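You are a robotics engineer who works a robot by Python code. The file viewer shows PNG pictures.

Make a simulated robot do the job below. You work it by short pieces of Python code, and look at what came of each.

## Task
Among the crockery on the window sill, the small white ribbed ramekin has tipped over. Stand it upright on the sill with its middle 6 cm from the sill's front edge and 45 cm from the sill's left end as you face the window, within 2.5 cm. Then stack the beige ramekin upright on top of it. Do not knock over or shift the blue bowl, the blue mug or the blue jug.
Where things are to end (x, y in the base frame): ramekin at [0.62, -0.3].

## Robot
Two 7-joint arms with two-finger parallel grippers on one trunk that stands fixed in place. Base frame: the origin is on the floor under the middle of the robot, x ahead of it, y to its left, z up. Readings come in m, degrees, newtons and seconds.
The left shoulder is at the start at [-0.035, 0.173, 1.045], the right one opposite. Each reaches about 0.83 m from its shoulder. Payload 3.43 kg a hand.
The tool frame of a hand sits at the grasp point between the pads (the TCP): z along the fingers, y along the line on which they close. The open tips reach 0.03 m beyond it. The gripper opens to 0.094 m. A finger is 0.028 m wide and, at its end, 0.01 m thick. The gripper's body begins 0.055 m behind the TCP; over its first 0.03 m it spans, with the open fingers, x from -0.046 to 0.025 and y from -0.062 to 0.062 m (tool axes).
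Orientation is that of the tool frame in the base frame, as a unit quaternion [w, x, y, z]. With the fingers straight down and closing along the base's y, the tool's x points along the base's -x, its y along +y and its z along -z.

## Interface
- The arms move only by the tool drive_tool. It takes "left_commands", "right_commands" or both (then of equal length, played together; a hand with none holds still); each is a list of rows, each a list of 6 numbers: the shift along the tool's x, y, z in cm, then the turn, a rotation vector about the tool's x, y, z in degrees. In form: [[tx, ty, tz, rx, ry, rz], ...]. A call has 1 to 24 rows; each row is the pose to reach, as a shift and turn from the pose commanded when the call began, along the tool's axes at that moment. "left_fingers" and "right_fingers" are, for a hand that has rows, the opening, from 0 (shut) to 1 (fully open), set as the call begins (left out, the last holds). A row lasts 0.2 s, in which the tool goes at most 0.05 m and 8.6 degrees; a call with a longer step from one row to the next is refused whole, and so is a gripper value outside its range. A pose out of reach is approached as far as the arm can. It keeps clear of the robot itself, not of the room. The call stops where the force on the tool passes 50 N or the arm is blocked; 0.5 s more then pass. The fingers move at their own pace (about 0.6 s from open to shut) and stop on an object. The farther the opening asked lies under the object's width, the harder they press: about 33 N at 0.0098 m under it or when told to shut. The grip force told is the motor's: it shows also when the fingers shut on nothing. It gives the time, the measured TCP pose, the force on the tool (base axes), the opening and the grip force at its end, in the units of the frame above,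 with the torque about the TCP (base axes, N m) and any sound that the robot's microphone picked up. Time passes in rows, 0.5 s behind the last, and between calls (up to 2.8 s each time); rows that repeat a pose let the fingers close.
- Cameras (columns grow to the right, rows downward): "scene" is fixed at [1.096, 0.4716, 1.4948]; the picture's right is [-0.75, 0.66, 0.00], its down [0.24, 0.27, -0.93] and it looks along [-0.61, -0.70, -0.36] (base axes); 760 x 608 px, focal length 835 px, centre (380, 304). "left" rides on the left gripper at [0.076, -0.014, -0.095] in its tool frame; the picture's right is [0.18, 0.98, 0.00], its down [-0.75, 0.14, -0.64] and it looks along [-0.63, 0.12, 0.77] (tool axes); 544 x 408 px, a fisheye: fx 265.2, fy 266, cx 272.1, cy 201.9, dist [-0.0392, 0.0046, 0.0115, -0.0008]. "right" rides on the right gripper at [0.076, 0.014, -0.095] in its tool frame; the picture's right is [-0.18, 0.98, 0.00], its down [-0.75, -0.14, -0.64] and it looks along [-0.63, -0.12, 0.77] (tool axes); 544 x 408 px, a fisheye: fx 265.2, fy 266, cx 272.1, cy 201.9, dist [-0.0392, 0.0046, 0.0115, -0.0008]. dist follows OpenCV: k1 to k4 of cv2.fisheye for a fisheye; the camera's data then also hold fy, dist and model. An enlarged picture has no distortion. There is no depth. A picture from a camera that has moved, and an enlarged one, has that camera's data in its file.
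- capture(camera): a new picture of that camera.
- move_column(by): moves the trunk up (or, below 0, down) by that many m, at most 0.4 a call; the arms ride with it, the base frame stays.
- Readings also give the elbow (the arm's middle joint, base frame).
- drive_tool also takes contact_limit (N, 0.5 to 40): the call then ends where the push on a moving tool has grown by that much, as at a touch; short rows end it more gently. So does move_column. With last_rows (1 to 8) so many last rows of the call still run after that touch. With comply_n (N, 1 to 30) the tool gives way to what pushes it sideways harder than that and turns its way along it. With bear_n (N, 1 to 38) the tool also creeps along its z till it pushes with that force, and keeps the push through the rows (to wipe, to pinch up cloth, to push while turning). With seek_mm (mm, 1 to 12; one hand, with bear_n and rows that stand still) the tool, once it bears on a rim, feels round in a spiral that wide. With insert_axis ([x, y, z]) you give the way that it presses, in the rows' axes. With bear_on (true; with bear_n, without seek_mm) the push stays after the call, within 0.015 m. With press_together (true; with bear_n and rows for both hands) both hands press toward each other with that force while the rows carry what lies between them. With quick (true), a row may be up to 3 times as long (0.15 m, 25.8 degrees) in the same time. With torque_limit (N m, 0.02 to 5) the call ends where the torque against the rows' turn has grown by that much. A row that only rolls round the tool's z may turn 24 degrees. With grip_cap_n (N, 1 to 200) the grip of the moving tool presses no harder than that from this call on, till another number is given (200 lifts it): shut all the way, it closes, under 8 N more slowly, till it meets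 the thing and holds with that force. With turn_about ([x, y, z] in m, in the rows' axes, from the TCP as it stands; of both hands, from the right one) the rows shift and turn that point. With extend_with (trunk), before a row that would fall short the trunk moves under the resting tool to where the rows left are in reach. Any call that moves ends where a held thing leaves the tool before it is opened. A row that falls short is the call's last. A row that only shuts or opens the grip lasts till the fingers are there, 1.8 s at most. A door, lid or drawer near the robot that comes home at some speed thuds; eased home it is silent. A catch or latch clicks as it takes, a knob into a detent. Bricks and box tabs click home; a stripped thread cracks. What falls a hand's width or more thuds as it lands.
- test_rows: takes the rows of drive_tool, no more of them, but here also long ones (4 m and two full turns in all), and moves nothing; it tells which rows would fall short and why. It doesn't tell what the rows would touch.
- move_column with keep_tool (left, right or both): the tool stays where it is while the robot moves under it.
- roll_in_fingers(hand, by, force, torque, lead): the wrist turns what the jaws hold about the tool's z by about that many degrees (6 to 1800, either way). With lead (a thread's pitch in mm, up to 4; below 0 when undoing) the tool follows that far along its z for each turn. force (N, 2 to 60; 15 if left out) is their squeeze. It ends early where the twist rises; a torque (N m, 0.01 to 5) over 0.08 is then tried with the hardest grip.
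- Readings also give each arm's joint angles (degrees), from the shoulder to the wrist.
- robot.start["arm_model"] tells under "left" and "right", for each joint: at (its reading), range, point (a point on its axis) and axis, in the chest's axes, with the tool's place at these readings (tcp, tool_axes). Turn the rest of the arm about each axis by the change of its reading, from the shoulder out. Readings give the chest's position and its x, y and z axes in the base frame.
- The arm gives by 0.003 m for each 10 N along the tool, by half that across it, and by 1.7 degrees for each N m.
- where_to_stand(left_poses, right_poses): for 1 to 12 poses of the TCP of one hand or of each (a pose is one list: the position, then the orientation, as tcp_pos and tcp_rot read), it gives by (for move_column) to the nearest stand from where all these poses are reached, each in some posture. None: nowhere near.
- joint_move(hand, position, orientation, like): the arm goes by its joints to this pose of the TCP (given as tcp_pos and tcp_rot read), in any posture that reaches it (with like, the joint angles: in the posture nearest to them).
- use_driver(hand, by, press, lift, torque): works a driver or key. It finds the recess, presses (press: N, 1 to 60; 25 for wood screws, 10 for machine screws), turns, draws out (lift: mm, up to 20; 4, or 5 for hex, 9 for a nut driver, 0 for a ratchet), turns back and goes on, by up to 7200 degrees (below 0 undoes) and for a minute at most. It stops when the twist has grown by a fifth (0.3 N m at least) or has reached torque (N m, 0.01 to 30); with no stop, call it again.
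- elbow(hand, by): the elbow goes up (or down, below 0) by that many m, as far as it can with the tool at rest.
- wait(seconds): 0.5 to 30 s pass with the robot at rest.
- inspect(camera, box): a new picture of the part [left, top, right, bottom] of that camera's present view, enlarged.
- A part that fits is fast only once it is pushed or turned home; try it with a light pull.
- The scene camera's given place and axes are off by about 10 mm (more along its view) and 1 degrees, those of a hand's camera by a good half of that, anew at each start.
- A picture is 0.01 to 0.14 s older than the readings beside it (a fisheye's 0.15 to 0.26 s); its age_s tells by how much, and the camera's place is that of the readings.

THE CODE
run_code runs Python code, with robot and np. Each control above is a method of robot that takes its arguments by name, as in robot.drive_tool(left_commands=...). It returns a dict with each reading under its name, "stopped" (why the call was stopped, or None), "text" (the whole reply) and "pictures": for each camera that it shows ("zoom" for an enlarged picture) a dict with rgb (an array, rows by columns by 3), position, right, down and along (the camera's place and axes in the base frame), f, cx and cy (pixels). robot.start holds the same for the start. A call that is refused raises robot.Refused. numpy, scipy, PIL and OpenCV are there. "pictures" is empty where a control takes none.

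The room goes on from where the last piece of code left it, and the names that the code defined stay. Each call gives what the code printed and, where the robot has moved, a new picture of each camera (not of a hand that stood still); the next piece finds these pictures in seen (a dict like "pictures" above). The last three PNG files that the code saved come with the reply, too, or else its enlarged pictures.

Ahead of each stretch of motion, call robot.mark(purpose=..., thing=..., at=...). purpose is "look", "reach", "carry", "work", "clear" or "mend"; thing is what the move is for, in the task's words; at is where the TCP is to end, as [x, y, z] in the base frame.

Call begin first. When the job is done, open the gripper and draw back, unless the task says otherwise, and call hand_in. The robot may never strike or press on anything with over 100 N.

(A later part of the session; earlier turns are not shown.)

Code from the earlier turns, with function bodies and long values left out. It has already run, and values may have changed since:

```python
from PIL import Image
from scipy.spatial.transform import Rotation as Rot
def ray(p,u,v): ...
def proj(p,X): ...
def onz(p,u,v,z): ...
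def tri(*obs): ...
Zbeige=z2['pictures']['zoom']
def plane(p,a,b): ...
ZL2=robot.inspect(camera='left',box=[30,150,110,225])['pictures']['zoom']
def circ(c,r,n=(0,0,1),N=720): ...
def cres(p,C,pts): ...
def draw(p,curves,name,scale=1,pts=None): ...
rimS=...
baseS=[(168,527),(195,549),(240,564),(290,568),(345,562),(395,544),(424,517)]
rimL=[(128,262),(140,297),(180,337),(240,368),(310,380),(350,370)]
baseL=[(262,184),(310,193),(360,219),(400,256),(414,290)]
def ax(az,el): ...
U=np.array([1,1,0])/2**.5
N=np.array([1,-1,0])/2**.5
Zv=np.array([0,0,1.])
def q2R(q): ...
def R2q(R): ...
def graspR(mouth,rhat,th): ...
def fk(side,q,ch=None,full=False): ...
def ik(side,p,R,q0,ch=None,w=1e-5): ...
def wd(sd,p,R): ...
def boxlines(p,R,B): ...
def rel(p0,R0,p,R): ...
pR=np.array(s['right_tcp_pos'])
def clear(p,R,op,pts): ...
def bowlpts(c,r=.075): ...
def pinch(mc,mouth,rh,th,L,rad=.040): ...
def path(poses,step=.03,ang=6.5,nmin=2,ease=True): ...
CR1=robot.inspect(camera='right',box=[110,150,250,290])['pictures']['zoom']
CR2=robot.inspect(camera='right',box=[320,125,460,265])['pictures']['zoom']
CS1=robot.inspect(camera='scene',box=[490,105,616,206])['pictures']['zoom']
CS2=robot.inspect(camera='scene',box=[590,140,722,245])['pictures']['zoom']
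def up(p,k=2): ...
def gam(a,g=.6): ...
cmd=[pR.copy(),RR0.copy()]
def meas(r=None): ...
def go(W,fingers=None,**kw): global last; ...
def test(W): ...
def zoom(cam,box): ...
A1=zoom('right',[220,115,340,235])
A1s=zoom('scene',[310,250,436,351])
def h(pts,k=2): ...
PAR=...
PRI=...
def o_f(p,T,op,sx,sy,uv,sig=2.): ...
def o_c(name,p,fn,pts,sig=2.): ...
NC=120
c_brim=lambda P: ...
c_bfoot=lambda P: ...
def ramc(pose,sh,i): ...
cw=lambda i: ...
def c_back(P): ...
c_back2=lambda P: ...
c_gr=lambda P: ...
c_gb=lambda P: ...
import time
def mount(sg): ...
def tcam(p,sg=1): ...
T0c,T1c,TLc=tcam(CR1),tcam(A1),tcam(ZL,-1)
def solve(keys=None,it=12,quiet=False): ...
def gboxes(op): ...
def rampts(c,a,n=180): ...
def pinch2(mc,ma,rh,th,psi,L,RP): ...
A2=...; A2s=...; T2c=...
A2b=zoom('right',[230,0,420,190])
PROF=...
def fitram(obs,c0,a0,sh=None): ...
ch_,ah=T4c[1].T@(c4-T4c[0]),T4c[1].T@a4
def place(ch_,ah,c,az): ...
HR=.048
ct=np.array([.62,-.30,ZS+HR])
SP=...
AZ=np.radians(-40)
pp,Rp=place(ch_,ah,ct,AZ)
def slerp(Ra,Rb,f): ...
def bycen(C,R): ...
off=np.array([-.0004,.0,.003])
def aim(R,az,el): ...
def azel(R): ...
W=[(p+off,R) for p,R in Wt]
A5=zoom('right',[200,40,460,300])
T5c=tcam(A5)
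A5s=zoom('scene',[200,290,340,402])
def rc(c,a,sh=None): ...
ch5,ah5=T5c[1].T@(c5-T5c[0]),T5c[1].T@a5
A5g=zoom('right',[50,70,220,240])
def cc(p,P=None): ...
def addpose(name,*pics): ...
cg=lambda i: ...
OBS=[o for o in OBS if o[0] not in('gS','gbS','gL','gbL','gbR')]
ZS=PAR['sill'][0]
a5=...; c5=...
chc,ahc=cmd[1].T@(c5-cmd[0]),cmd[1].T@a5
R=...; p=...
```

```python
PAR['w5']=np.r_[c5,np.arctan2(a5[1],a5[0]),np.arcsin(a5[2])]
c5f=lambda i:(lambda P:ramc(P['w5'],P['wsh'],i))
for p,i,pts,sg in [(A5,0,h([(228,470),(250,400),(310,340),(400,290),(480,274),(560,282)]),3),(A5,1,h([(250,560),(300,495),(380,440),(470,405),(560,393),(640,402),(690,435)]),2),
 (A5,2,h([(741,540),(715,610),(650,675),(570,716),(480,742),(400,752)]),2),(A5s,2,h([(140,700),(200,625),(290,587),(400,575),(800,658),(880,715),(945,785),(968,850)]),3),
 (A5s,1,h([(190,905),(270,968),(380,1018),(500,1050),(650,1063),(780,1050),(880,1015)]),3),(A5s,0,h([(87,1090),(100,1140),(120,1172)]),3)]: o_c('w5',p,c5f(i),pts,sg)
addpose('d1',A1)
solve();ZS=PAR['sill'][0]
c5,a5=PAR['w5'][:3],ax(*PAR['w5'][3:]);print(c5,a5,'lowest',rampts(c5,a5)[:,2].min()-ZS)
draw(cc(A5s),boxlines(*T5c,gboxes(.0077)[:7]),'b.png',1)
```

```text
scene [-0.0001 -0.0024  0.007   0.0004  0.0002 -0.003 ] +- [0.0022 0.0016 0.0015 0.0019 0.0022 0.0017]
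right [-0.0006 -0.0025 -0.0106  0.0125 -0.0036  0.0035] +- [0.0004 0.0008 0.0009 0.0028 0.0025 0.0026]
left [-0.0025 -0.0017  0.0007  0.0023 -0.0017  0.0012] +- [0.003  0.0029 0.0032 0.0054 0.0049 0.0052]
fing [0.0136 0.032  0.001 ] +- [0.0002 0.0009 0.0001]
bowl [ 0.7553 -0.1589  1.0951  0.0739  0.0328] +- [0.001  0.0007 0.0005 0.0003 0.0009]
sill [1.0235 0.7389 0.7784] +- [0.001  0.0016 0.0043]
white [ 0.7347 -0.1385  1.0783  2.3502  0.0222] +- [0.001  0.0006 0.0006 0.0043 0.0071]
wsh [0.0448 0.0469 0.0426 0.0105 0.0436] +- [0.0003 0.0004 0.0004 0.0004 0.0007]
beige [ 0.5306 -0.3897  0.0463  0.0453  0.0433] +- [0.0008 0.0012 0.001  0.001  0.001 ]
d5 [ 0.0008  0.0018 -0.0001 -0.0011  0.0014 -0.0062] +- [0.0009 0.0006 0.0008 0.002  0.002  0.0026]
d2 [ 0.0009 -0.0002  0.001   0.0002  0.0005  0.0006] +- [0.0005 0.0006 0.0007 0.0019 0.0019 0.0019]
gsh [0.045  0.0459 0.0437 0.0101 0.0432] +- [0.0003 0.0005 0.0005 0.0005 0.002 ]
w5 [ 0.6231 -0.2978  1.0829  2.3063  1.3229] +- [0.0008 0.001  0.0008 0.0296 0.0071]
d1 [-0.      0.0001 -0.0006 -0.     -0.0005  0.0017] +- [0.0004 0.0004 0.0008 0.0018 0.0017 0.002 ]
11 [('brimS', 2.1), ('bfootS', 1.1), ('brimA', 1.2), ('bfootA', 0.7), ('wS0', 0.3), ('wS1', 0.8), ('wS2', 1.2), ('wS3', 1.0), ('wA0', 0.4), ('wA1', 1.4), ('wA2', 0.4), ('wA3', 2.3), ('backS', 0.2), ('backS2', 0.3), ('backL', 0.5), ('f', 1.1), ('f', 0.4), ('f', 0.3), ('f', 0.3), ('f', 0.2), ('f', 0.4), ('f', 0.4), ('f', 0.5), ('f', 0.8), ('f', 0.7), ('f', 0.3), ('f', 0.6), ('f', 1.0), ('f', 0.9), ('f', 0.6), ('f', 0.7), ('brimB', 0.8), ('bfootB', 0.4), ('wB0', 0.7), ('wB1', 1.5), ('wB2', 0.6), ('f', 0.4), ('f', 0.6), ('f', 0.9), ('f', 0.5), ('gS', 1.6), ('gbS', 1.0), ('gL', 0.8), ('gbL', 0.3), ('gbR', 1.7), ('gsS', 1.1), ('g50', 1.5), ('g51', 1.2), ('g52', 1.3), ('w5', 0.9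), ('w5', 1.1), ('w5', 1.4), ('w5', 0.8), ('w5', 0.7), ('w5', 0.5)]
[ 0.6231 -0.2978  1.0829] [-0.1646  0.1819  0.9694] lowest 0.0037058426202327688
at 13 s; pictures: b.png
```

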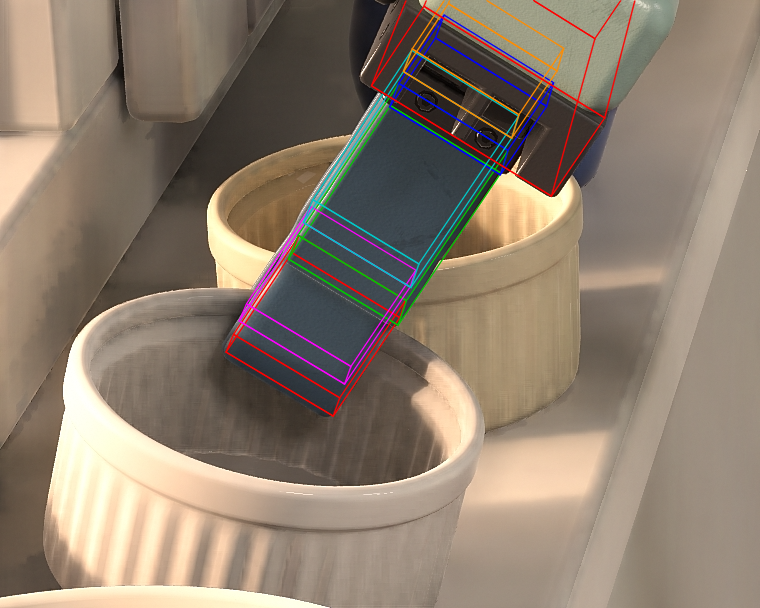

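```python
chc,ahc=cmd[1].T@(c5-cmd[0]),cmd[1].T@a5
ct=np.array([.618,-.299,ZS+HR])
pp,Rp=place(chc,ahc,ct,np.radians(-39));RH=rampts(chc,ahc,90)
W=[]
for f in (.25,.5,.75,1):
    R=slerp(cmd[1],Rp,f);c=c5+(ct-c5)*f;p=c-R@chc;p[2]+=ZS+.004-(p+RH@R.T)[:,2].min();W.append((p,R))
for k in range(1,6): W.append((W[3][0]-[0,0,.0013*k],Rp))
print([(w[0],wd('right',*w).round(3)) for w in W]);t_=test(W);print(t_)
if 'every row' in t_:
    robot.mark(purpose='carry',thing='white ramekin',at=[float(v) for v in pp])
    r=go(W,contact_limit=3.5)
    A6=zoom('right',[200,40,460,300]);T6c=tcam(A6);A6s=zoom('scene',[190,310,330,422])
    ch5,ah5=T5c[1].T@(c5-T5c[0]),T5c[1].T@a5
    c6,a6=T6c[0]+T6c[1]@ch5,T6c[1]@ah5;print(c6,a6)
    draw(cc(A6),rc(c6,a6),'a.png',2);draw(cc(A6s),rc(c6,a6),'b.png',2)
```

```text
[(array([ 0.5849, -0.3225,  1.0964]), np.float64(0.593)), (array([ 0.5838, -0.3229,  1.0947]), np.float64(0.602)), (array([ 0.5827, -0.3232,  1.0927]), np.float64(0.611)), (array([ 0.5816, -0.3237,  1.0905]), np.float64(0.621)), (array([ 0.5816, -0.3237,  1.0892]), np.float64(0.62)), (array([ 0.5816, -0.3237,  1.0879]), np.float64(0.62)), (array([ 0.5816, -0.3237,  1.0866]), np.float64(0.619)), (array([ 0.5816, -0.3237,  1.0853]), np.float64(0.619)), (array([ 0.5816, -0.3237,  1.084 ]), np.float64(0.618))]
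every row is in reach
stopped stopped in row 8 (right hand): the force on the tool changed by as much as was asked; the commanded pose now lies on the row's line, as far along as the tool got | pos [ 0.5813 -0.3241  1.0901] err mm [-0.3385 -0.4445  6.0551] deg [-0.0981 -0.1905 -0.117 ]
{'time': 15.3, 'right_tcp_pos': [0.5813, -0.3241, 1.0901], 'right_tcp_rot': [0.167, 0.394, 0.902, -0.046], 'right_contact_force': [-0.6, 0.2, 0.1], 'right_moment': [0.03, 0.04, -0.03], 'right_grip_width': 0.0077, 'right_finger_force': 32.7, 'right_joint angles': [10.2, 49.4, 41.7, 28.0, -66.4, 89.0, 47.7], 'right_elbow': [0.2411, -0.2588, 1.1907], 'chest position': [-0.0651, 0.0005, 1.0485]}
time: 15.3
left_tcp_pos: [0.2973, -0.004, 1.2811]
left_tcp_rot: [0.0, -0.001, 1.0, 0.0]
left_contact_force: [-0.4, -0.6, -1.6]
left_moment: [0.01, 0.02, -0.01]
left_grip_width: 0.0942
left_finger_force: 0.0
left_joint angles: [-63.4, 23.2, -24.7, 55.9, -10.1, 111.1, 35.9]
left_elbow: [0.081, 0.147, 1.3498]
right_tcp_pos: [0.5813, -0.3241, 1.0901]
right_tcp_rot: [0.167, 0.394, 0.902, -0.046]
right_contact_force: [-0.6, 0.2, 0.1]
right_moment: [0.03, 0.04, -0.03]
right_grip_width: 0.0077
right_finger_force: 32.7
right_joint angles: [10.2, 49.4, 41.7, 28.0, -66.4, 89.0, 47.7]
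right_elbow: [0.2411, -0.2588, 1.1907]
right joints allow a turn about the tool's z of: [120.0, -220.0]
trunk travel left (down, up): [-0.318, 0.017]
chest position: [-0.0651, 0.0005, 1.0485]
chest axes: [[0.9952, 0.0, -0.098], [0.0, 1.0, 0.0], [0.098, 0.0, 0.9952]]
stopped in row 8 (right hand): the force on the tool changed by as much as was asked; the commanded pose now lies on the row's line, as far along as the tool got
[ 0.6173 -0.3017  1.0755] [-0.005   0.0052  1.    ]
at 15 s; pictures: scene, right, a.png, b.png
```

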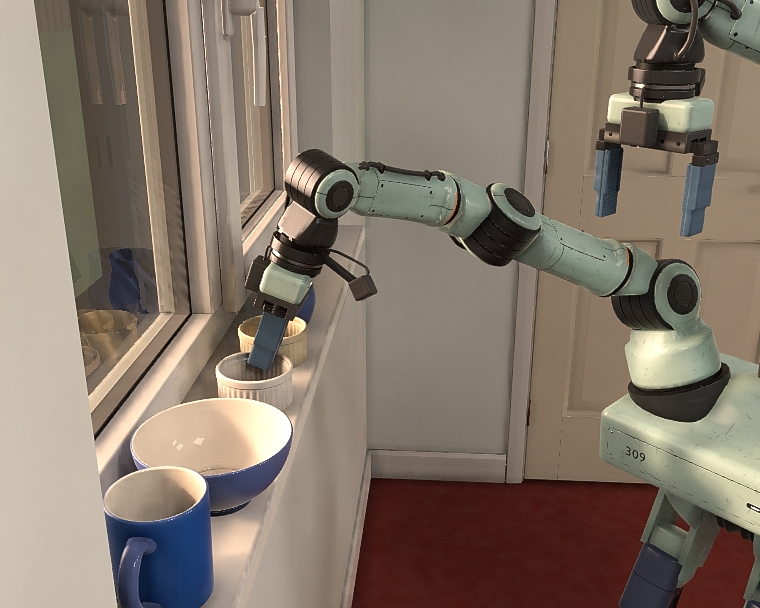

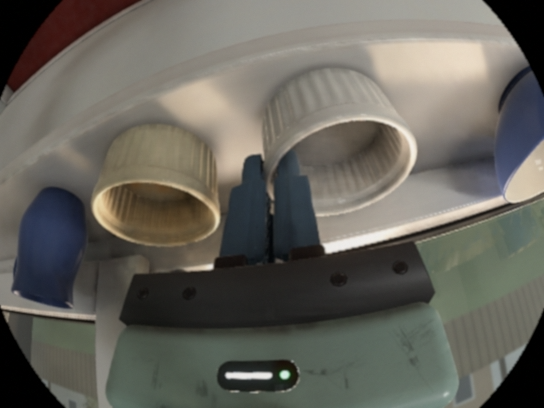

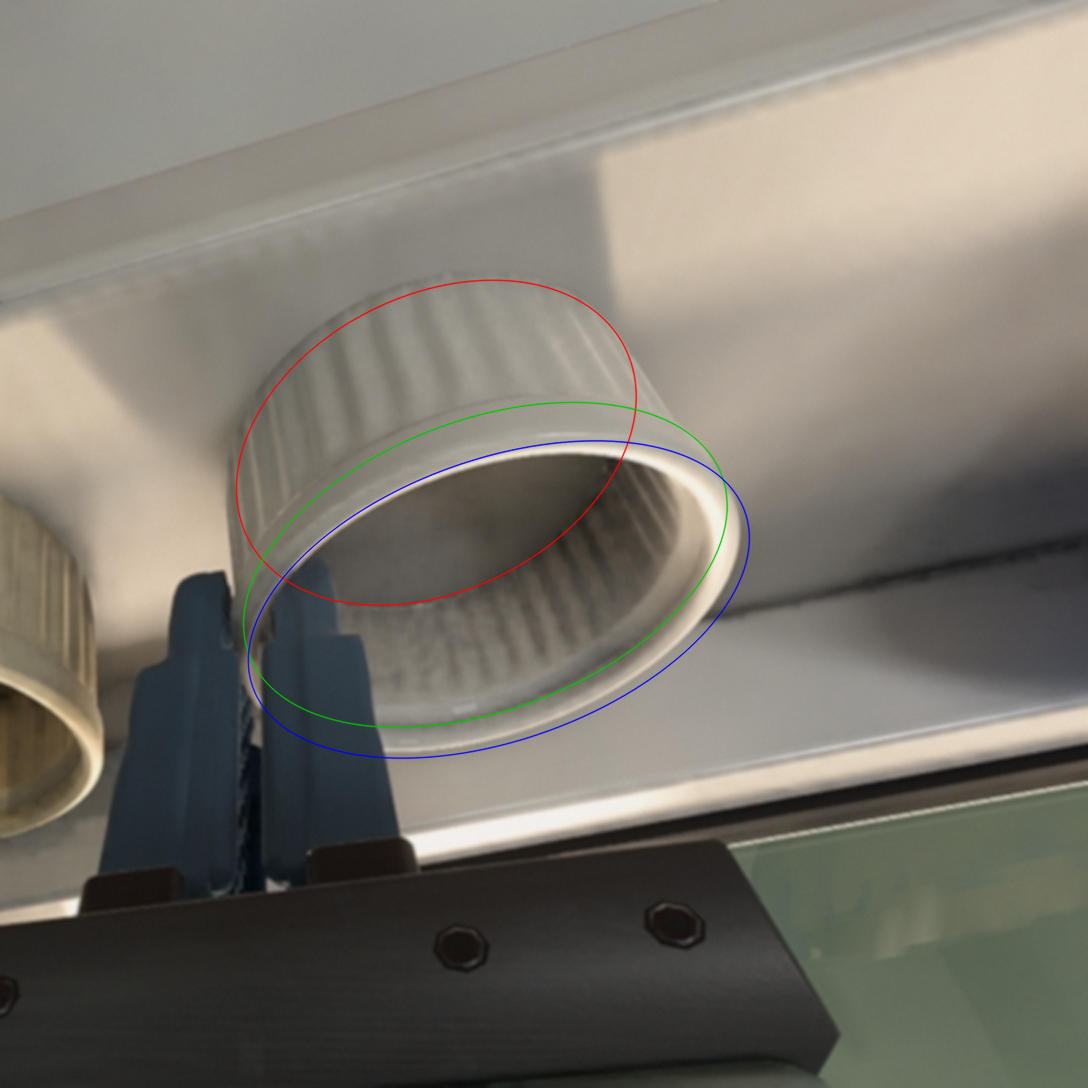

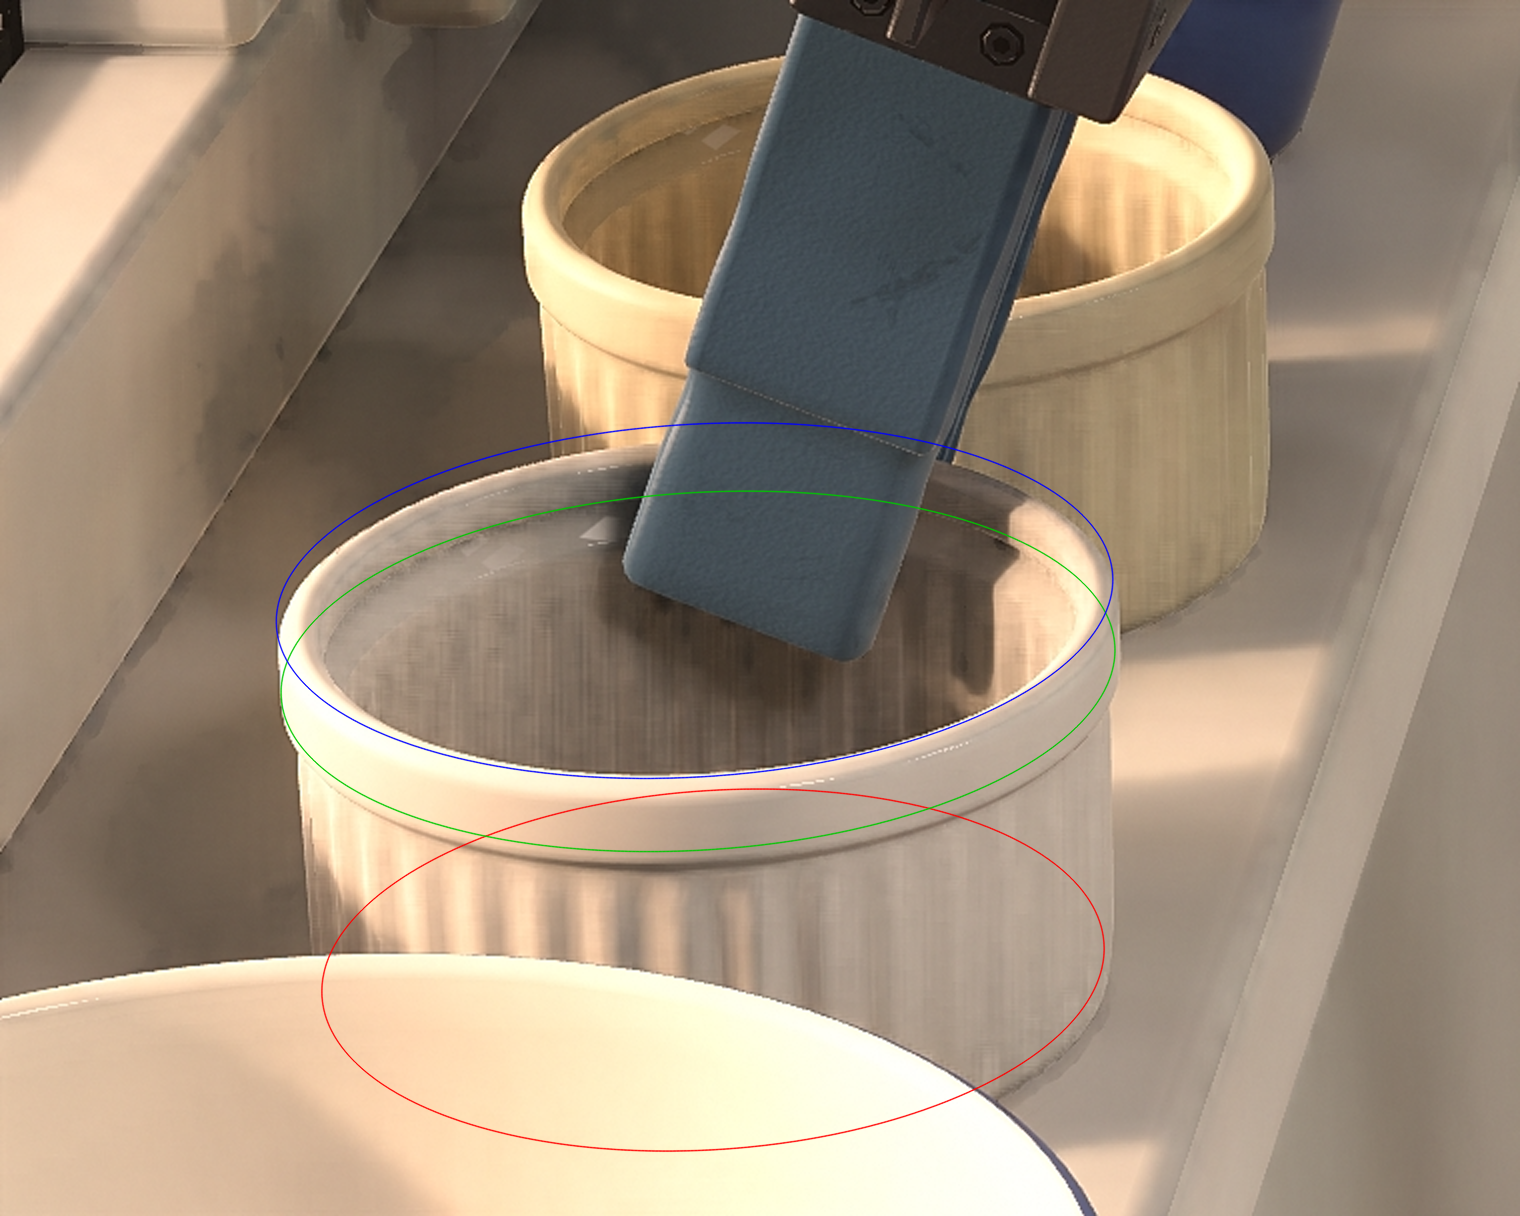

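```python
A6g=zoom('right',[75,105,235,265]);A6j=zoom('right',[0,170,150,320])
draw(cc(A6g),[cg(i)(PAR) for i in range(3)],'a.png',2);up(A6j).save('b.png')
```

```text
at 15 s; pictures: a.png, b.png
```

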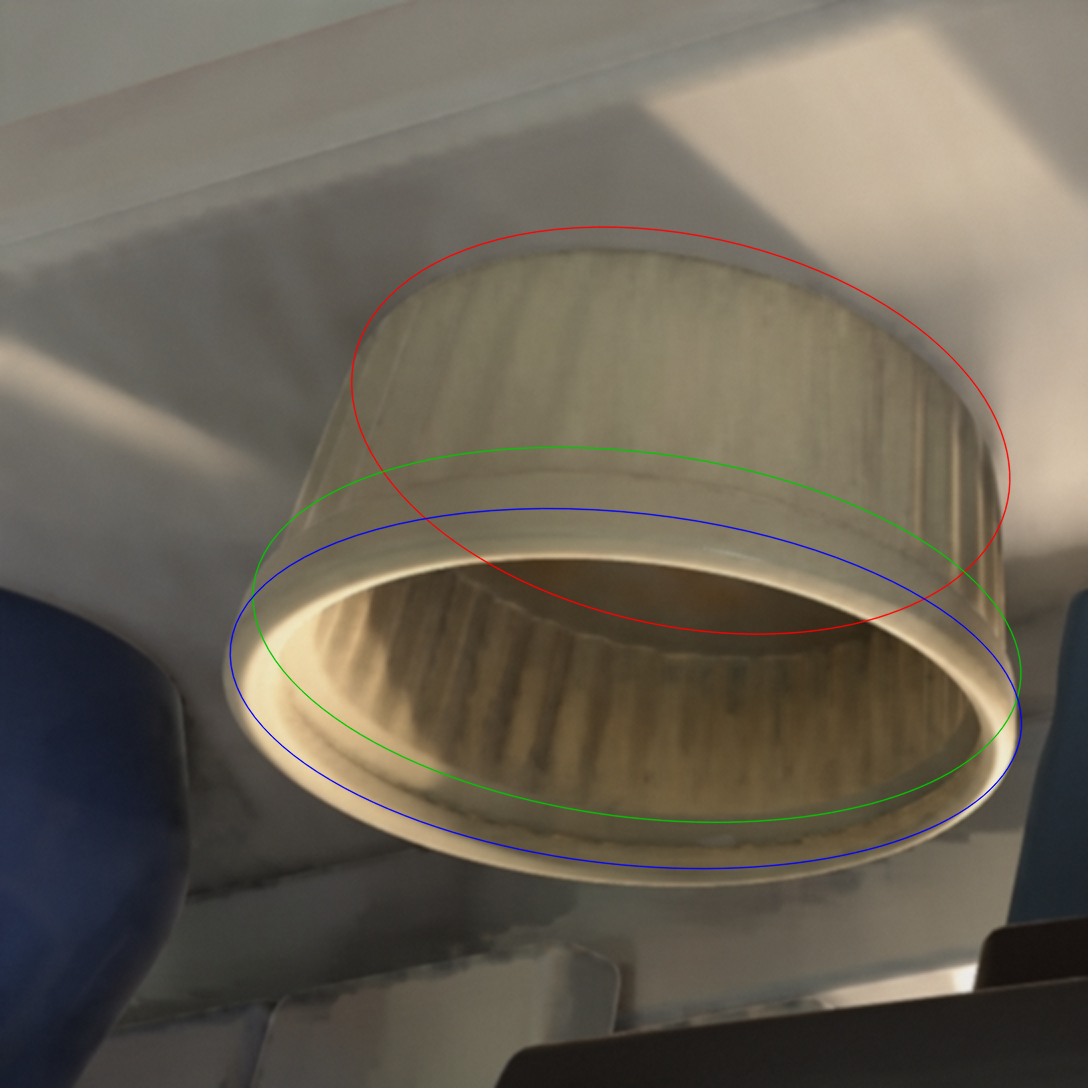

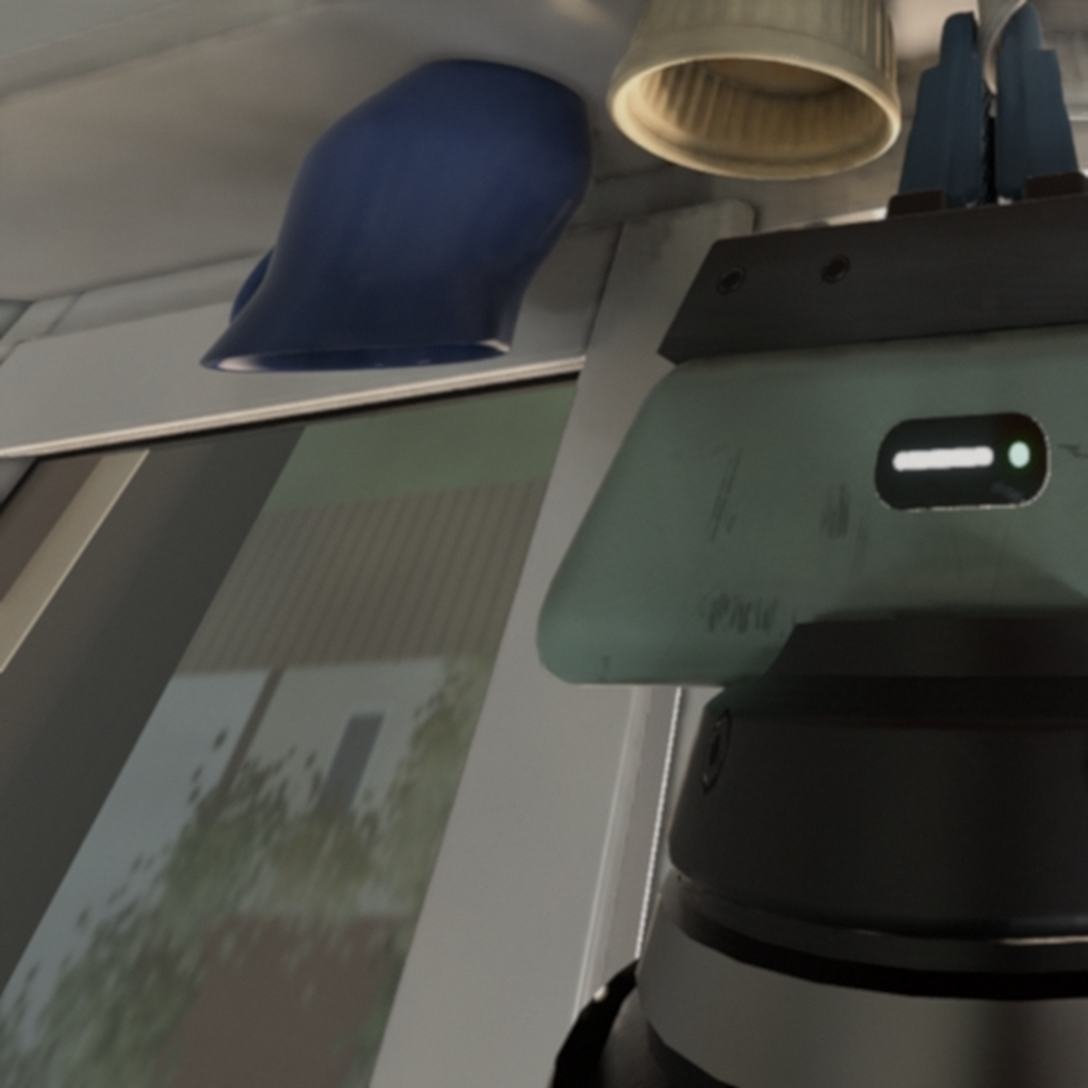

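```python
def addpose(name,*pics):
    PAR.setdefault(name,np.zeros(6));PRI[name]=(np.zeros(6),[.0015]*3+[.002]*3)
    for p in pics:p['dp']=name
def nodp(p): return {k:v for k,v in p.items() if k!='dp'}
def Tcor(p,P=None):
    P=P or PAR;T=tcam(p);M=np.stack([p['right'],p['down'],p['along']],1);e=P[p['dp']];Q=Rot.from_rotvec(M@e[3:]).as_matrix()
    return p['position']+M@e[:3]+Q@(T[0]-p['position']),Q@T[1]
def o_fs(p,hp,op,sx,sy,uv,sig=2.):
    def f(P):
        T=Tcor(hp,P);w,zt,dy=P['fing'];X=T[0]+T[1]@np.array([sx*w,sy*(op/2+dy),zt]);return (proj(cc(p,P),X)[0]-uv)/sig
    OBS.append(('fs',f))
addpose('d0',CR1);addpose('d1',A1);addpose('d2',A2b);addpose('d5',A5,A5g);addpose('d6',A6,A6g,A6j)
OBS=[o for o in OBS if o[0] not in('f','wS3','wA3')];PRI['wsh']=(PAR['wsh'].copy(),[.003]*5)
o_f(nodp(CR1),T0c,.0942,1,-1,(357,91));o_f(nodp(CR1),T0c,.0942,-1,-1,(406,197));o_f(CR2,T0c,.0942,1,1,(100,116));o_f(CR2,T0c,.0942,-1,1,(100,232),3)
o_f(nodp(A1),T1c,.0263,1,-1,(120,202));o_f(nodp(A1),T1c,.0263,-1,-1,(167,361),3);o_f(nodp(A1),T1c,.0263,1,1,(329,165))
o_f(A2,T2c,.0221,1,-1,h([(364,371)])[0]);o_f(A2,T2c,.0221,1,1,h([(592,328)])[0])
o_fs(CS1,CR1,.0942,-1,-1,(143,458),3);o_fs(CS1,CR1,.0942,1,-1,(225,441),3);o_fs(CS1,CR1,.0942,-1,1,(503,534),3)
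o_f(CS2,TLc,.0942,-1,-1,(67,447),10);o_f(CS2,TLc,.0942,1,-1,(149,424),10);o_f(CS2,TLc,.0942,-1,1,(518,551),10)
o_fs(A1s,A1,.0263,-1,-1,(134,380),3);o_fs(A1s,A1,.0263,1,1,(198,448),3);o_fs(A1s,A1,.0263,-1,1,(224,500),3)
o_fs(A2s,A2b,.0221,1,1,h([(664,570)])[0]);o_fs(A2s,A2b,.0221,-1,1,h([(754,692)])[0])
o_c('g60',A6g,cg(0),h([(375,328),(420,287),(500,258),(600,249),(720,260),(820,292),(900,342),(965,402)]),2)
o_c('g61',A6g,cg(1),h([(300,530),(400,489),(550,469),(680,479),(800,510),(900,556),(975,612)]),2)
o_c('g62',A6g,cg(2),h([(222,675),(250,740),(330,803),(450,853),(580,879),(700,886),(820,874),(920,843),(990,792),(1020,735)]),2)
PAR['w6']=np.array([.618,-.301,1.073,0.,0.])
def ram2(x,sh,i):
    a=np.array([x[3],x[4],1.]);a/=np.linalg.norm(a);c=x[:3];R_,H,rb_,hs,ri=sh
    return circ(*[(c-a*H,rb_),(c-a*hs,R_),(c-a*.002,R_)][i],a,N=NC)
c6f=lambda i:(lambda P:ram2(P['w6'],P['wsh'],i))
for p,i,pts,sg in [(A6,0,h([(228,470),(252,400),(310,340),(400,288),(480,274),(560,284)]),3),(A6,1,h([(300,495),(380,440),(470,405),(560,394),(640,403),(690,437)]),2),
 (A6,2,h([(742,540),(715,612),(650,677),(570,718),(480,744),(400,753)]),2),(A6s,2,h([(278,640),(320,560),(420,500),(550,458),(640,445),(990,473),(1070,522),(1118,600)]),3),
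 (A6s,1,h([(300,752),(380,812),(500,850),(650,865),(800,855),(950,818),(1060,760)]),3),(A6s,0,h([(1005,1095),(1060,1058),(1105,1000)]),3)]: o_c('w6',p,c6f(i),pts,sg)
OBS.append(('w6z',lambda P:np.array([(P['w6'][2]-P['wsh'][1]-.002-P['sill'][0])/.001])))
t0=time.time();solve(it=7);print(time.time()-t0)
print('true-cmd',Tcor(A6)[0]-cmd[0],Tcor(A5)[0]-np.array([.5861,-.3221,1.0977]),Tcor(A2b)[0]-np.array([.6886,-.1223,1.1376]),Tcor(A1)[0]-np.array([.553,-.1814,1.1748]),Tcor(CR1)[0]-pR)
sp,_=tri((cc(Zbeige),328,142),(cc(A6j),254,173));print('spout',sp,sp@U,sp@N)
jb,_=tri((cc(Zbeige),360,275),(cc(A6j),225,88));print('jug',jb,jb@U,jb@N)
```

```text
scene [-0.0004 -0.0002  0.0083  0.004   0.0013 -0.0023] +- [0.0034 0.0026 0.0028 0.0027 0.0034 0.0022]
right [-0.0008 -0.0026 -0.0114  0.0071 -0.0028  0.0066] +- [0.0005 0.0008 0.0009 0.003  0.0027 0.0024]
left [-0.0035 -0.0011  0.0006  0.002  -0.0021  0.0008] +- [0.0031 0.0029 0.0032 0.0054 0.005  0.0052]
fing [0.0136 0.0306 0.0009] +- [0.0002 0.0009 0.0001]
bowl [ 0.7544 -0.1585  1.0962  0.0739  0.0336] +- [0.0014 0.001  0.0011 0.0004 0.0011]
sill [1.0255 0.7378 0.7795] +- [0.0013 0.0017 0.0048]
white [ 0.7337 -0.1379  1.0795  2.3551  0.0198] +- [0.0014 0.001  0.0012 0.0052 0.0076]
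wsh [0.0446 0.0474 0.0425 0.011  0.0436] +- [0.0003 0.0004 0.0004 0.0004 0.003 ]
beige [ 0.53   -0.3892  0.0463  0.0453  0.0433] +- [0.001  0.0013 0.001  0.001  0.001 ]
d5 [ 0.0007  0.0026 -0.0001 -0.0007  0.002  -0.0131] +- [0.001  0.0009 0.0009 0.0019 0.0021 0.0029]
d2 [-0.0001 -0.      0.0003  0.0001 -0.0001  0.0003] +- [0.001  0.001  0.001  0.0019 0.0019 0.0019]
gsh [0.0447 0.0462 0.0431 0.0103 0.0432] +- [0.0003 0.0005 0.0004 0.0004 0.002 ]
w5 [ 0.6222 -0.2975  1.0847  2.3069  1.3241] +- [0.0011 0.0011 0.0012 0.0298 0.0072]
d1 [-0.0007 -0.001  -0.0004 -0.0002 -0.0001  0.0007] +- [0.0008 0.001  0.0009 0.0018 0.0018 0.002 ]
d0 [-0.0001 -0.0011 -0.0007  0.0007 -0.0002  0.0004] +- [0.0012 0.0011 0.0009 0.0019 0.0019 0.002 ]
d6 [ 0.0008 -0.0011 -0.      0.0009 -0.0009  0.0023] +- [0.001  0.0009 0.001  0.0019 0.0019 0.002 ]
w6 [ 0.6157 -0.3007  1.0754 -0.0176  0.001 ] +- [0.0011 0.0011 0.0012 0.007  0.0074]
6 [('brimS', 1.7), ('bfootS', 0.6), ('brimA', 1.0), ('bfootA', 0.6), ('wS0', 0.5), ('wS1', 0.7), ('wS2', 1.3), ('wA0', 0.5), ('wA1', 1.4), ('wA2', 0.7), ('backS', 0.1), ('backS2', 0.2), ('backL', 0.3), ('brimB', 0.7), ('bfootB', 0.4), ('wB0', 0.7), ('wB1', 1.3), ('wB2', 0.8), ('gS', 1.5), ('gbS', 0.6), ('gL', 0.8), ('gbL', 0.4), ('gbR', 1.4), ('gsS', 1.1), ('g50', 1.1), ('g51', 1.3), ('g52', 1.2), ('w5', 0.9), ('w5', 1.0), ('w5', 1.2), ('w5', 1.1), ('w5', 0.7), ('w5', 0.7), ('f', 0.6), ('f', 0.6), ('f', 0.2), ('f', 0.5), ('f', 0.1), ('f', 0.4), ('f', 0.2), ('f', 0.2), ('f', 0.6), ('fs', 0.3), ('fs', 0.3), ('fs', 0.4), ('f', 0.3), ('f', 0.4), ('f', 0.1), ('fs', 0.5), ('fs', 0.2), ('fs', 0.3), ('fs', 0.3), ('fs', 0.5), ('g60', 0.8), ('g61', 1.1), ('g62', 1.5), ('w6', 0.7), ('w6', 1.0), ('w6', 0.8), ('w6', 1.3), ('w6', 0.8), ('w6', 0.3), ('w6z', 0.5)]
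8.854526042938232
true-cmd [-0.0009  0.0005 -0.0034] [ 0.0008  0.0004 -0.0014] [ 0.0013 -0.0013 -0.0025] [-0.0003 -0.0002 -0.003 ] [ 0.0001  0.001  -0.0017]
spout [ 0.4743 -0.4451  1.1297] 0.020696329689572832 0.6501277314431628
jug [ 0.4307 -0.4914  1.0591] -0.04296452266862102 0.6520456112778599
at 15 s; pictures: none, as the robot has not moved
```

```python
ZS=PAR['sill'][0];off=np.array([0,0,.0027])
PROF=[(d,r_-.0008 if r_>.036 else r_) for d,r_ in PROF]
gc=np.array([*PAR['beige'][:2],ZS+HR]);GP=rampts(gc,Zv,120);wc=np.array([*PAR['w6'][:2],ZS+.049]);WP=rampts(wc,Zv,120)
jc=U*-.02+N*.652
JP=np.vstack([circ([jc[0],jc[1],z_],.041,N=60) for z_ in np.arange(ZS,1.135,.008)])
def sideR(az,al):
    d=ax(np.radians(az),-np.radians(al));y=ax(np.radians(az+90),0);return np.stack([np.cross(y,d),y,d],1)
Rb=sideR(-42,45);pb=np.array([gc[0],gc[1],ZS+.039])-.016*Rb[:,2]
p0,R0=cmd[0].copy(),cmd[1].copy();tip=p0+.025*R0[:,2]
def bytip(t,R): return t-.025*R[:,2],R
W1=[(p0,R0)]*2+path([(p0,R0),bytip(tip+[-.002,.002,.016],slerp(R0,Rb,.22)),bytip(tip+[-.006,.006,.040],slerp(R0,Rb,.5))],.014,6)
ppre=pb-.05*Rb[:,2]+off
W2=path([W1[-1],((W1[-1][0]+ppre)/2+[-.004,.004,.009],slerp(R0,Rb,.8)),(ppre,Rb)],.018,6)
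for Wx,op in((W1,.024),(W2,.094)):
  for p,R in Wx: print(p,'wd %.3f'%wd('right',p,R),'white %.4f beige %.4f jug %.3f sill %.3f'%tuple(min(clear(p-off,R,o_,Q).min() for o_ in ([op] if op<.05 else [.094])) for Q in(WP,GP,JP,SP)),'narrow %.4f'%min(clear(p-off,R,o_,np.vstack([WP,GP])).min() for o_ in(.024,.05,.07)))
print(test(W1+W2+[(pb+off,Rb)]),[clear(pb,Rb,.094,Q).min().round(4) for Q in(WP,GP,JP,SP)])
```

```text
[ 0.5813 -0.3241  1.0901] wd 0.619 white 0.0067 beige 0.0158 jug 0.109 sill 0.027 narrow -0.0050
[ 0.5813 -0.3241  1.0901] wd 0.619 white 0.0067 beige 0.0158 jug 0.109 sill 0.027 narrow -0.0050
[ 0.5784 -0.3211  1.1027] wd 0.607 white 0.0069 beige 0.0165 jug 0.113 sill 0.040 narrow -0.0044
[ 0.5752 -0.3179  1.1152] wd 0.597 white 0.0106 beige 0.0199 jug 0.118 sill 0.053 narrow 0.0041
[ 0.5719 -0.3146  1.1277] wd 0.588 white 0.0202 beige 0.0275 jug 0.125 sill 0.066 narrow 0.0170
[ 0.5576 -0.3197  1.1297] wd 0.569 white 0.0279 beige 0.0221 jug 0.088 sill 0.067 narrow 0.0198
[ 0.5434 -0.3254  1.1308] wd 0.549 white 0.0231 beige 0.0255 jug 0.075 sill 0.069 narrow 0.0216
[ 0.5297 -0.3322  1.1298] wd 0.530 white 0.0210 beige 0.0224 jug 0.062 sill 0.068 narrow 0.0212
[ 0.5172 -0.3403  1.1261] wd 0.513 white 0.0202 beige 0.0175 jug 0.049 sill 0.065 narrow 0.0184
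[ 0.506  -0.349   1.1204] wd 0.497 white 0.0241 beige 0.0134 jug 0.036 sill 0.060 narrow 0.0124
[ 0.4954 -0.358   1.1139] wd 0.482 white 0.0321 beige 0.0160 jug 0.023 sill 0.054 narrow 0.0064
every row is in reach [np.float64(0.0188), np.float64(0.0021), np.float64(0.0176), np.float64(0.0187)]
at 15 s; pictures: scene
```

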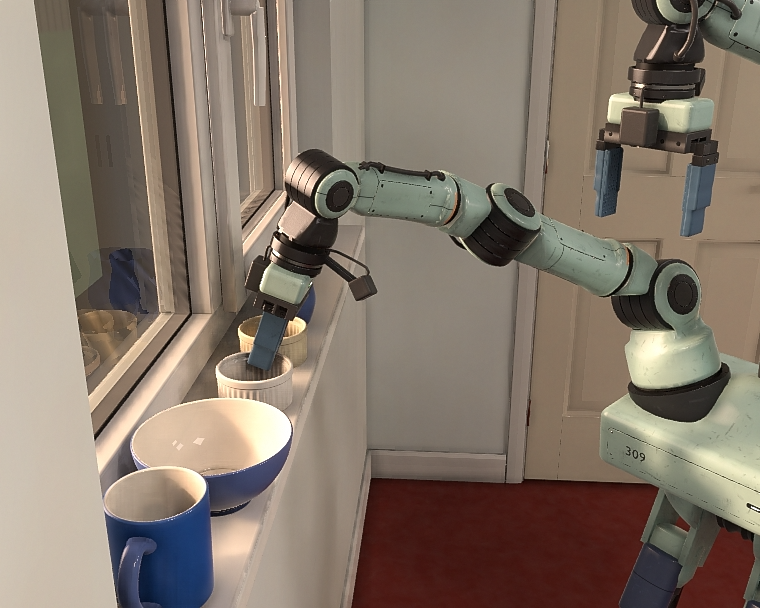

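```python
robot.mark(purpose='clear',thing='white ramekin',at=[float(v) for v in W1[-1][0]])
r=go(W1,fingers=.255)
if not r['stopped']:
    robot.mark(purpose='reach',thing='beige ramekin',at=[float(v) for v in pb+off])
    r=go(W2,fingers=1.)
A7=zoom('right',[150,10,390,250]);T7c=tcam(A7);T7=meas();A7s=zoom('scene',[200,260,390,412])
print(T7c[0]-cmd[0],T7[0]-cmd[0])
draw(cc(A7),[cg(i)(PAR) for i in range(3)],'a.png',2);draw(cc(A7s),[c6f(i)(PAR) for i in range(3)],'b.png',2)
```

```text
stopped None | pos [ 0.572  -0.3146  1.1277] err mm [ 0.1007 -0.0361  0.0032] deg [-0.0578  0.2701  0.1916]
{'time': 17.1, 'right_tcp_pos': [0.572, -0.3146, 1.1277], 'right_tcp_rot': [0.262, 0.363, 0.889, -0.093], 'right_contact_force': [0.1, 0.5, -0.4], 'right_moment': [-0.02, -0.02, -0.02], 'right_grip_width': 0.0239, 'right_finger_force': 0.0, 'right_joint angles': [13.9, 36.9, 39.9, 52.2, -70.4, 78.4, 58.7], 'right_elbow': [0.198, -0.2828, 1.2403], 'chest position': [-0.065, 0.0004, 1.0485]}
stopped None | pos [ 0.496  -0.3577  1.1138] err mm [ 0.6434  0.2904 -0.0918] deg [ 0.0587  0.4174 -0.0214]
{'time': 18.8, 'right_tcp_pos': [0.496, -0.3577, 1.1138], 'right_tcp_rot': [0.354, 0.331, 0.864, -0.138], 'right_contact_force': [0.4, -0.4, -0.5], 'right_moment': [-0.01, 0.01, 0.0], 'right_grip_width': 0.0933, 'right_finger_force': 0.0, 'right_joint angles': [29.2, 14.7, 36.8, 91.8, -75.3, 55.1, 75.1], 'right_elbow': [0.0998, -0.3107, 1.3058], 'chest position': [-0.0652, 0.0004, 1.0485]}
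[ 0.0007  0.0002 -0.0018] [ 0.0006  0.0003 -0.0001]
at 19 s; pictures: scene, right, a.png, b.png
```

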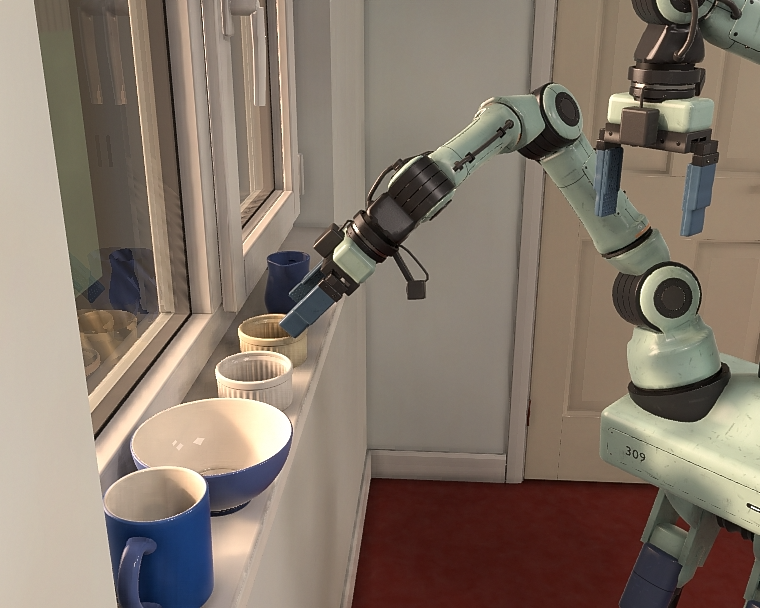

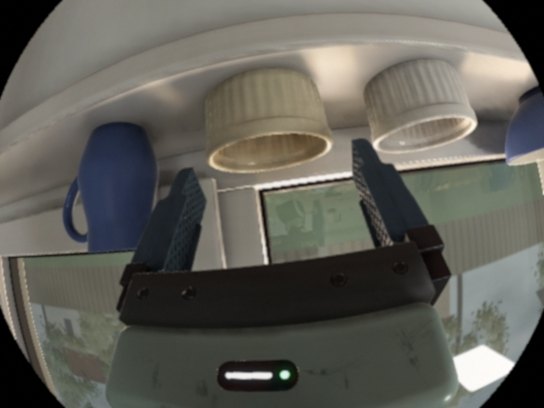

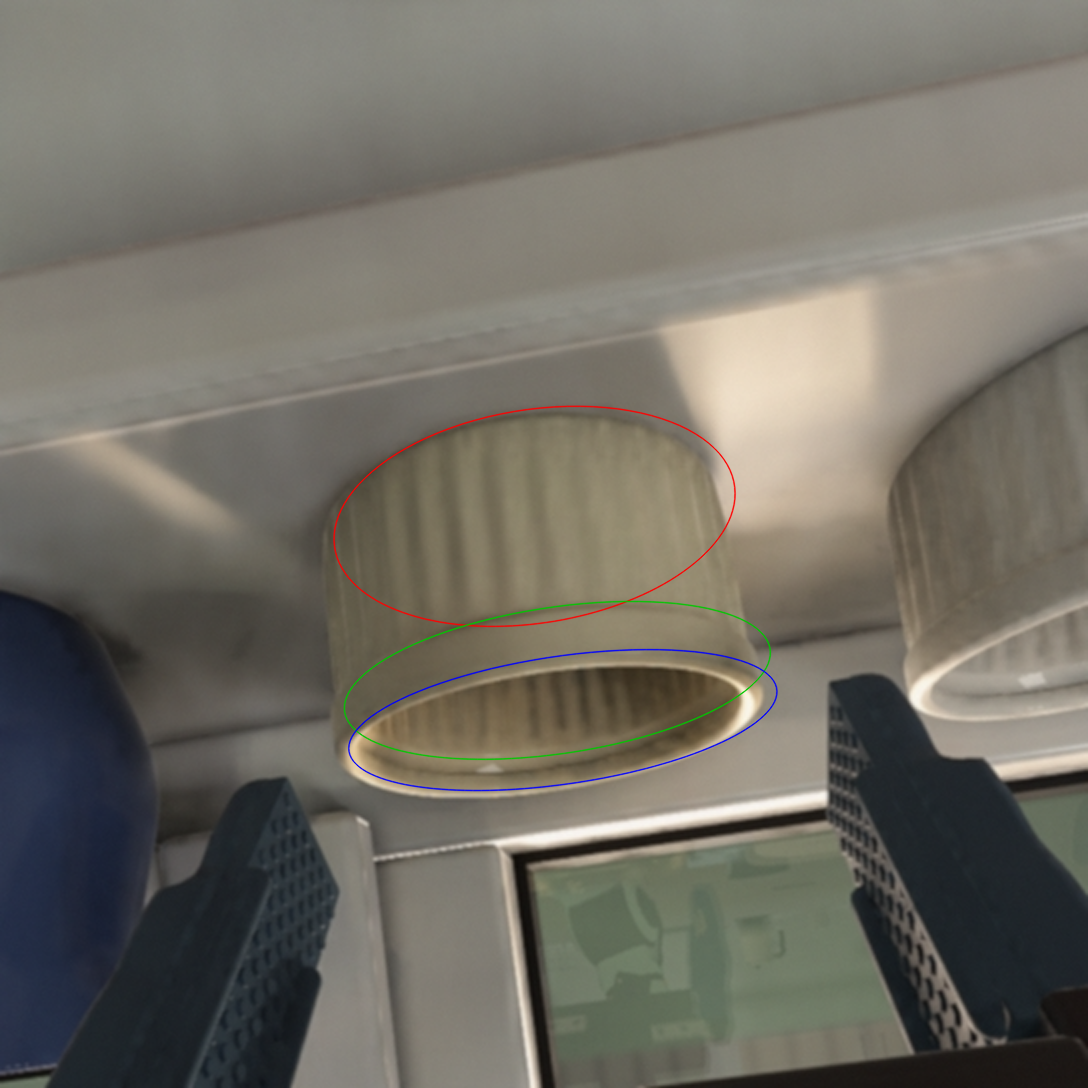

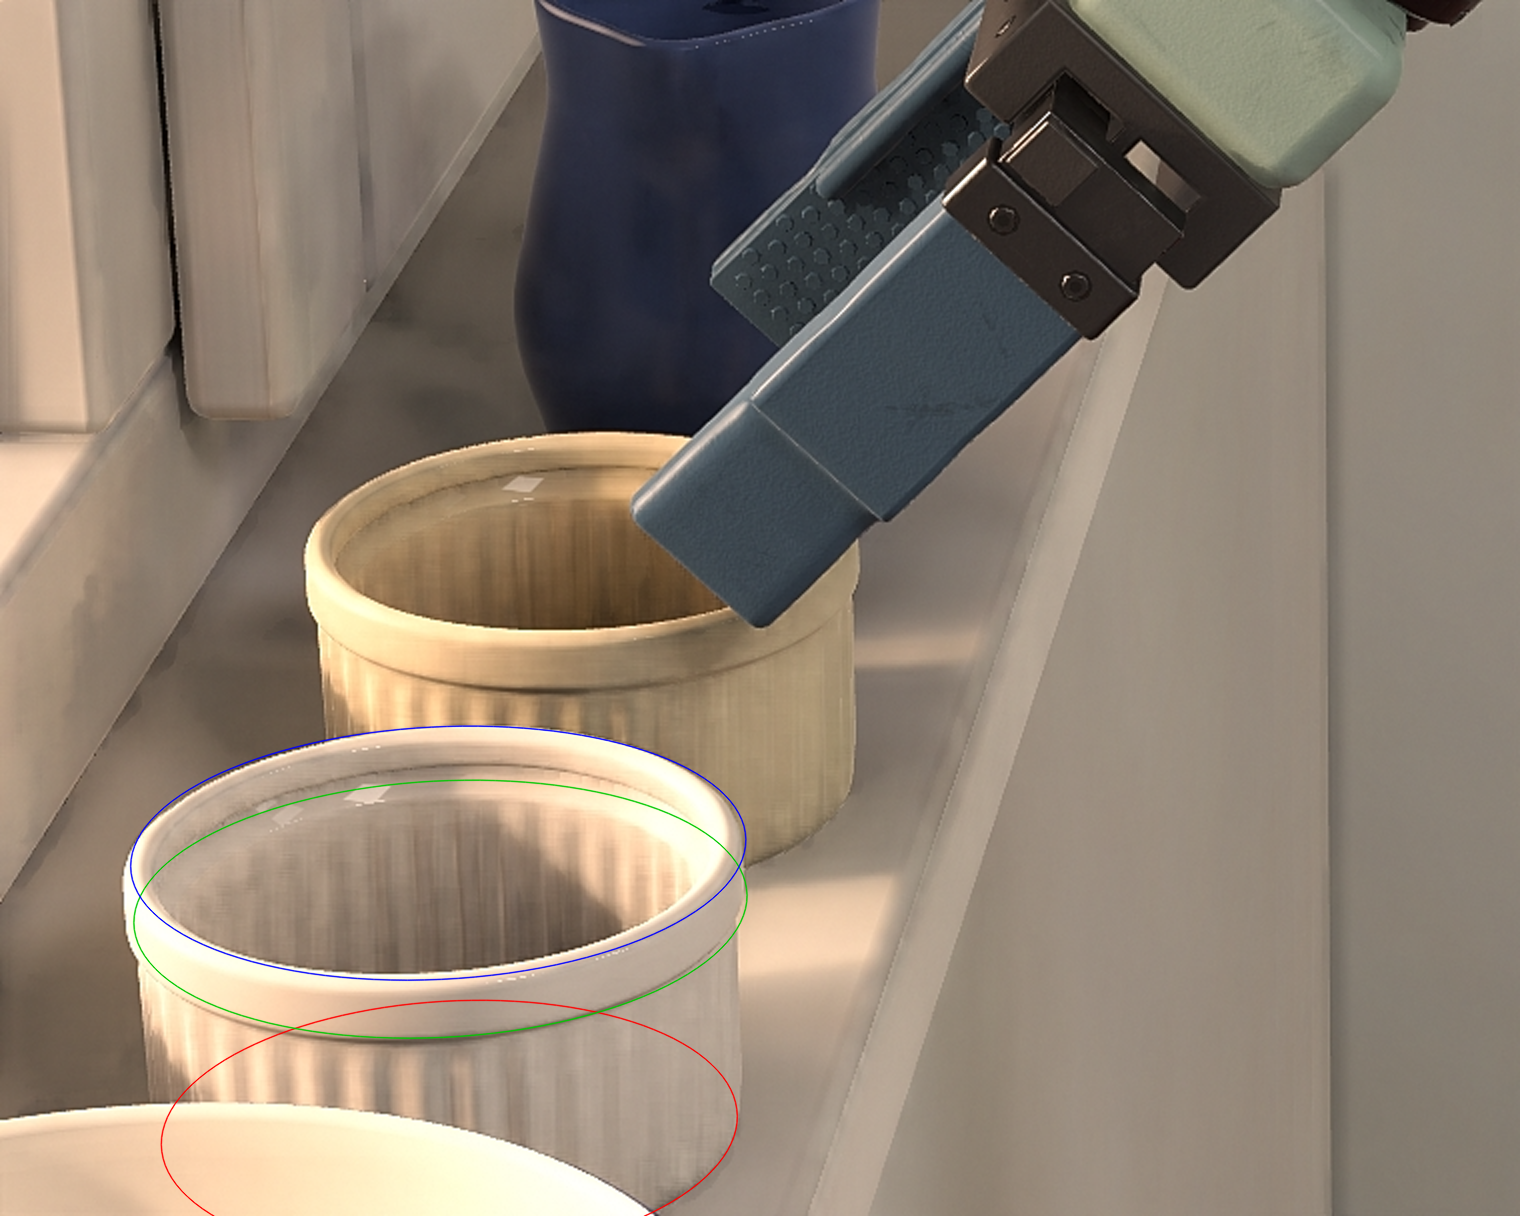

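```python
A7g=zoom('right',[195,45,345,195]);A7w=zoom('right',[350,35,490,175]);A7f=zoom('right',[320,125,460,265]);A7e=zoom('right',[110,150,250,290])
up(A7g).save('a.png');up(A7w).save('b.png');Image.fromarray(gam(np.hstack([A7e['rgb'],A7f['rgb']]))).save('c.png')
```

```text
at 19 s; pictures: a.png, b.png, c.png
```

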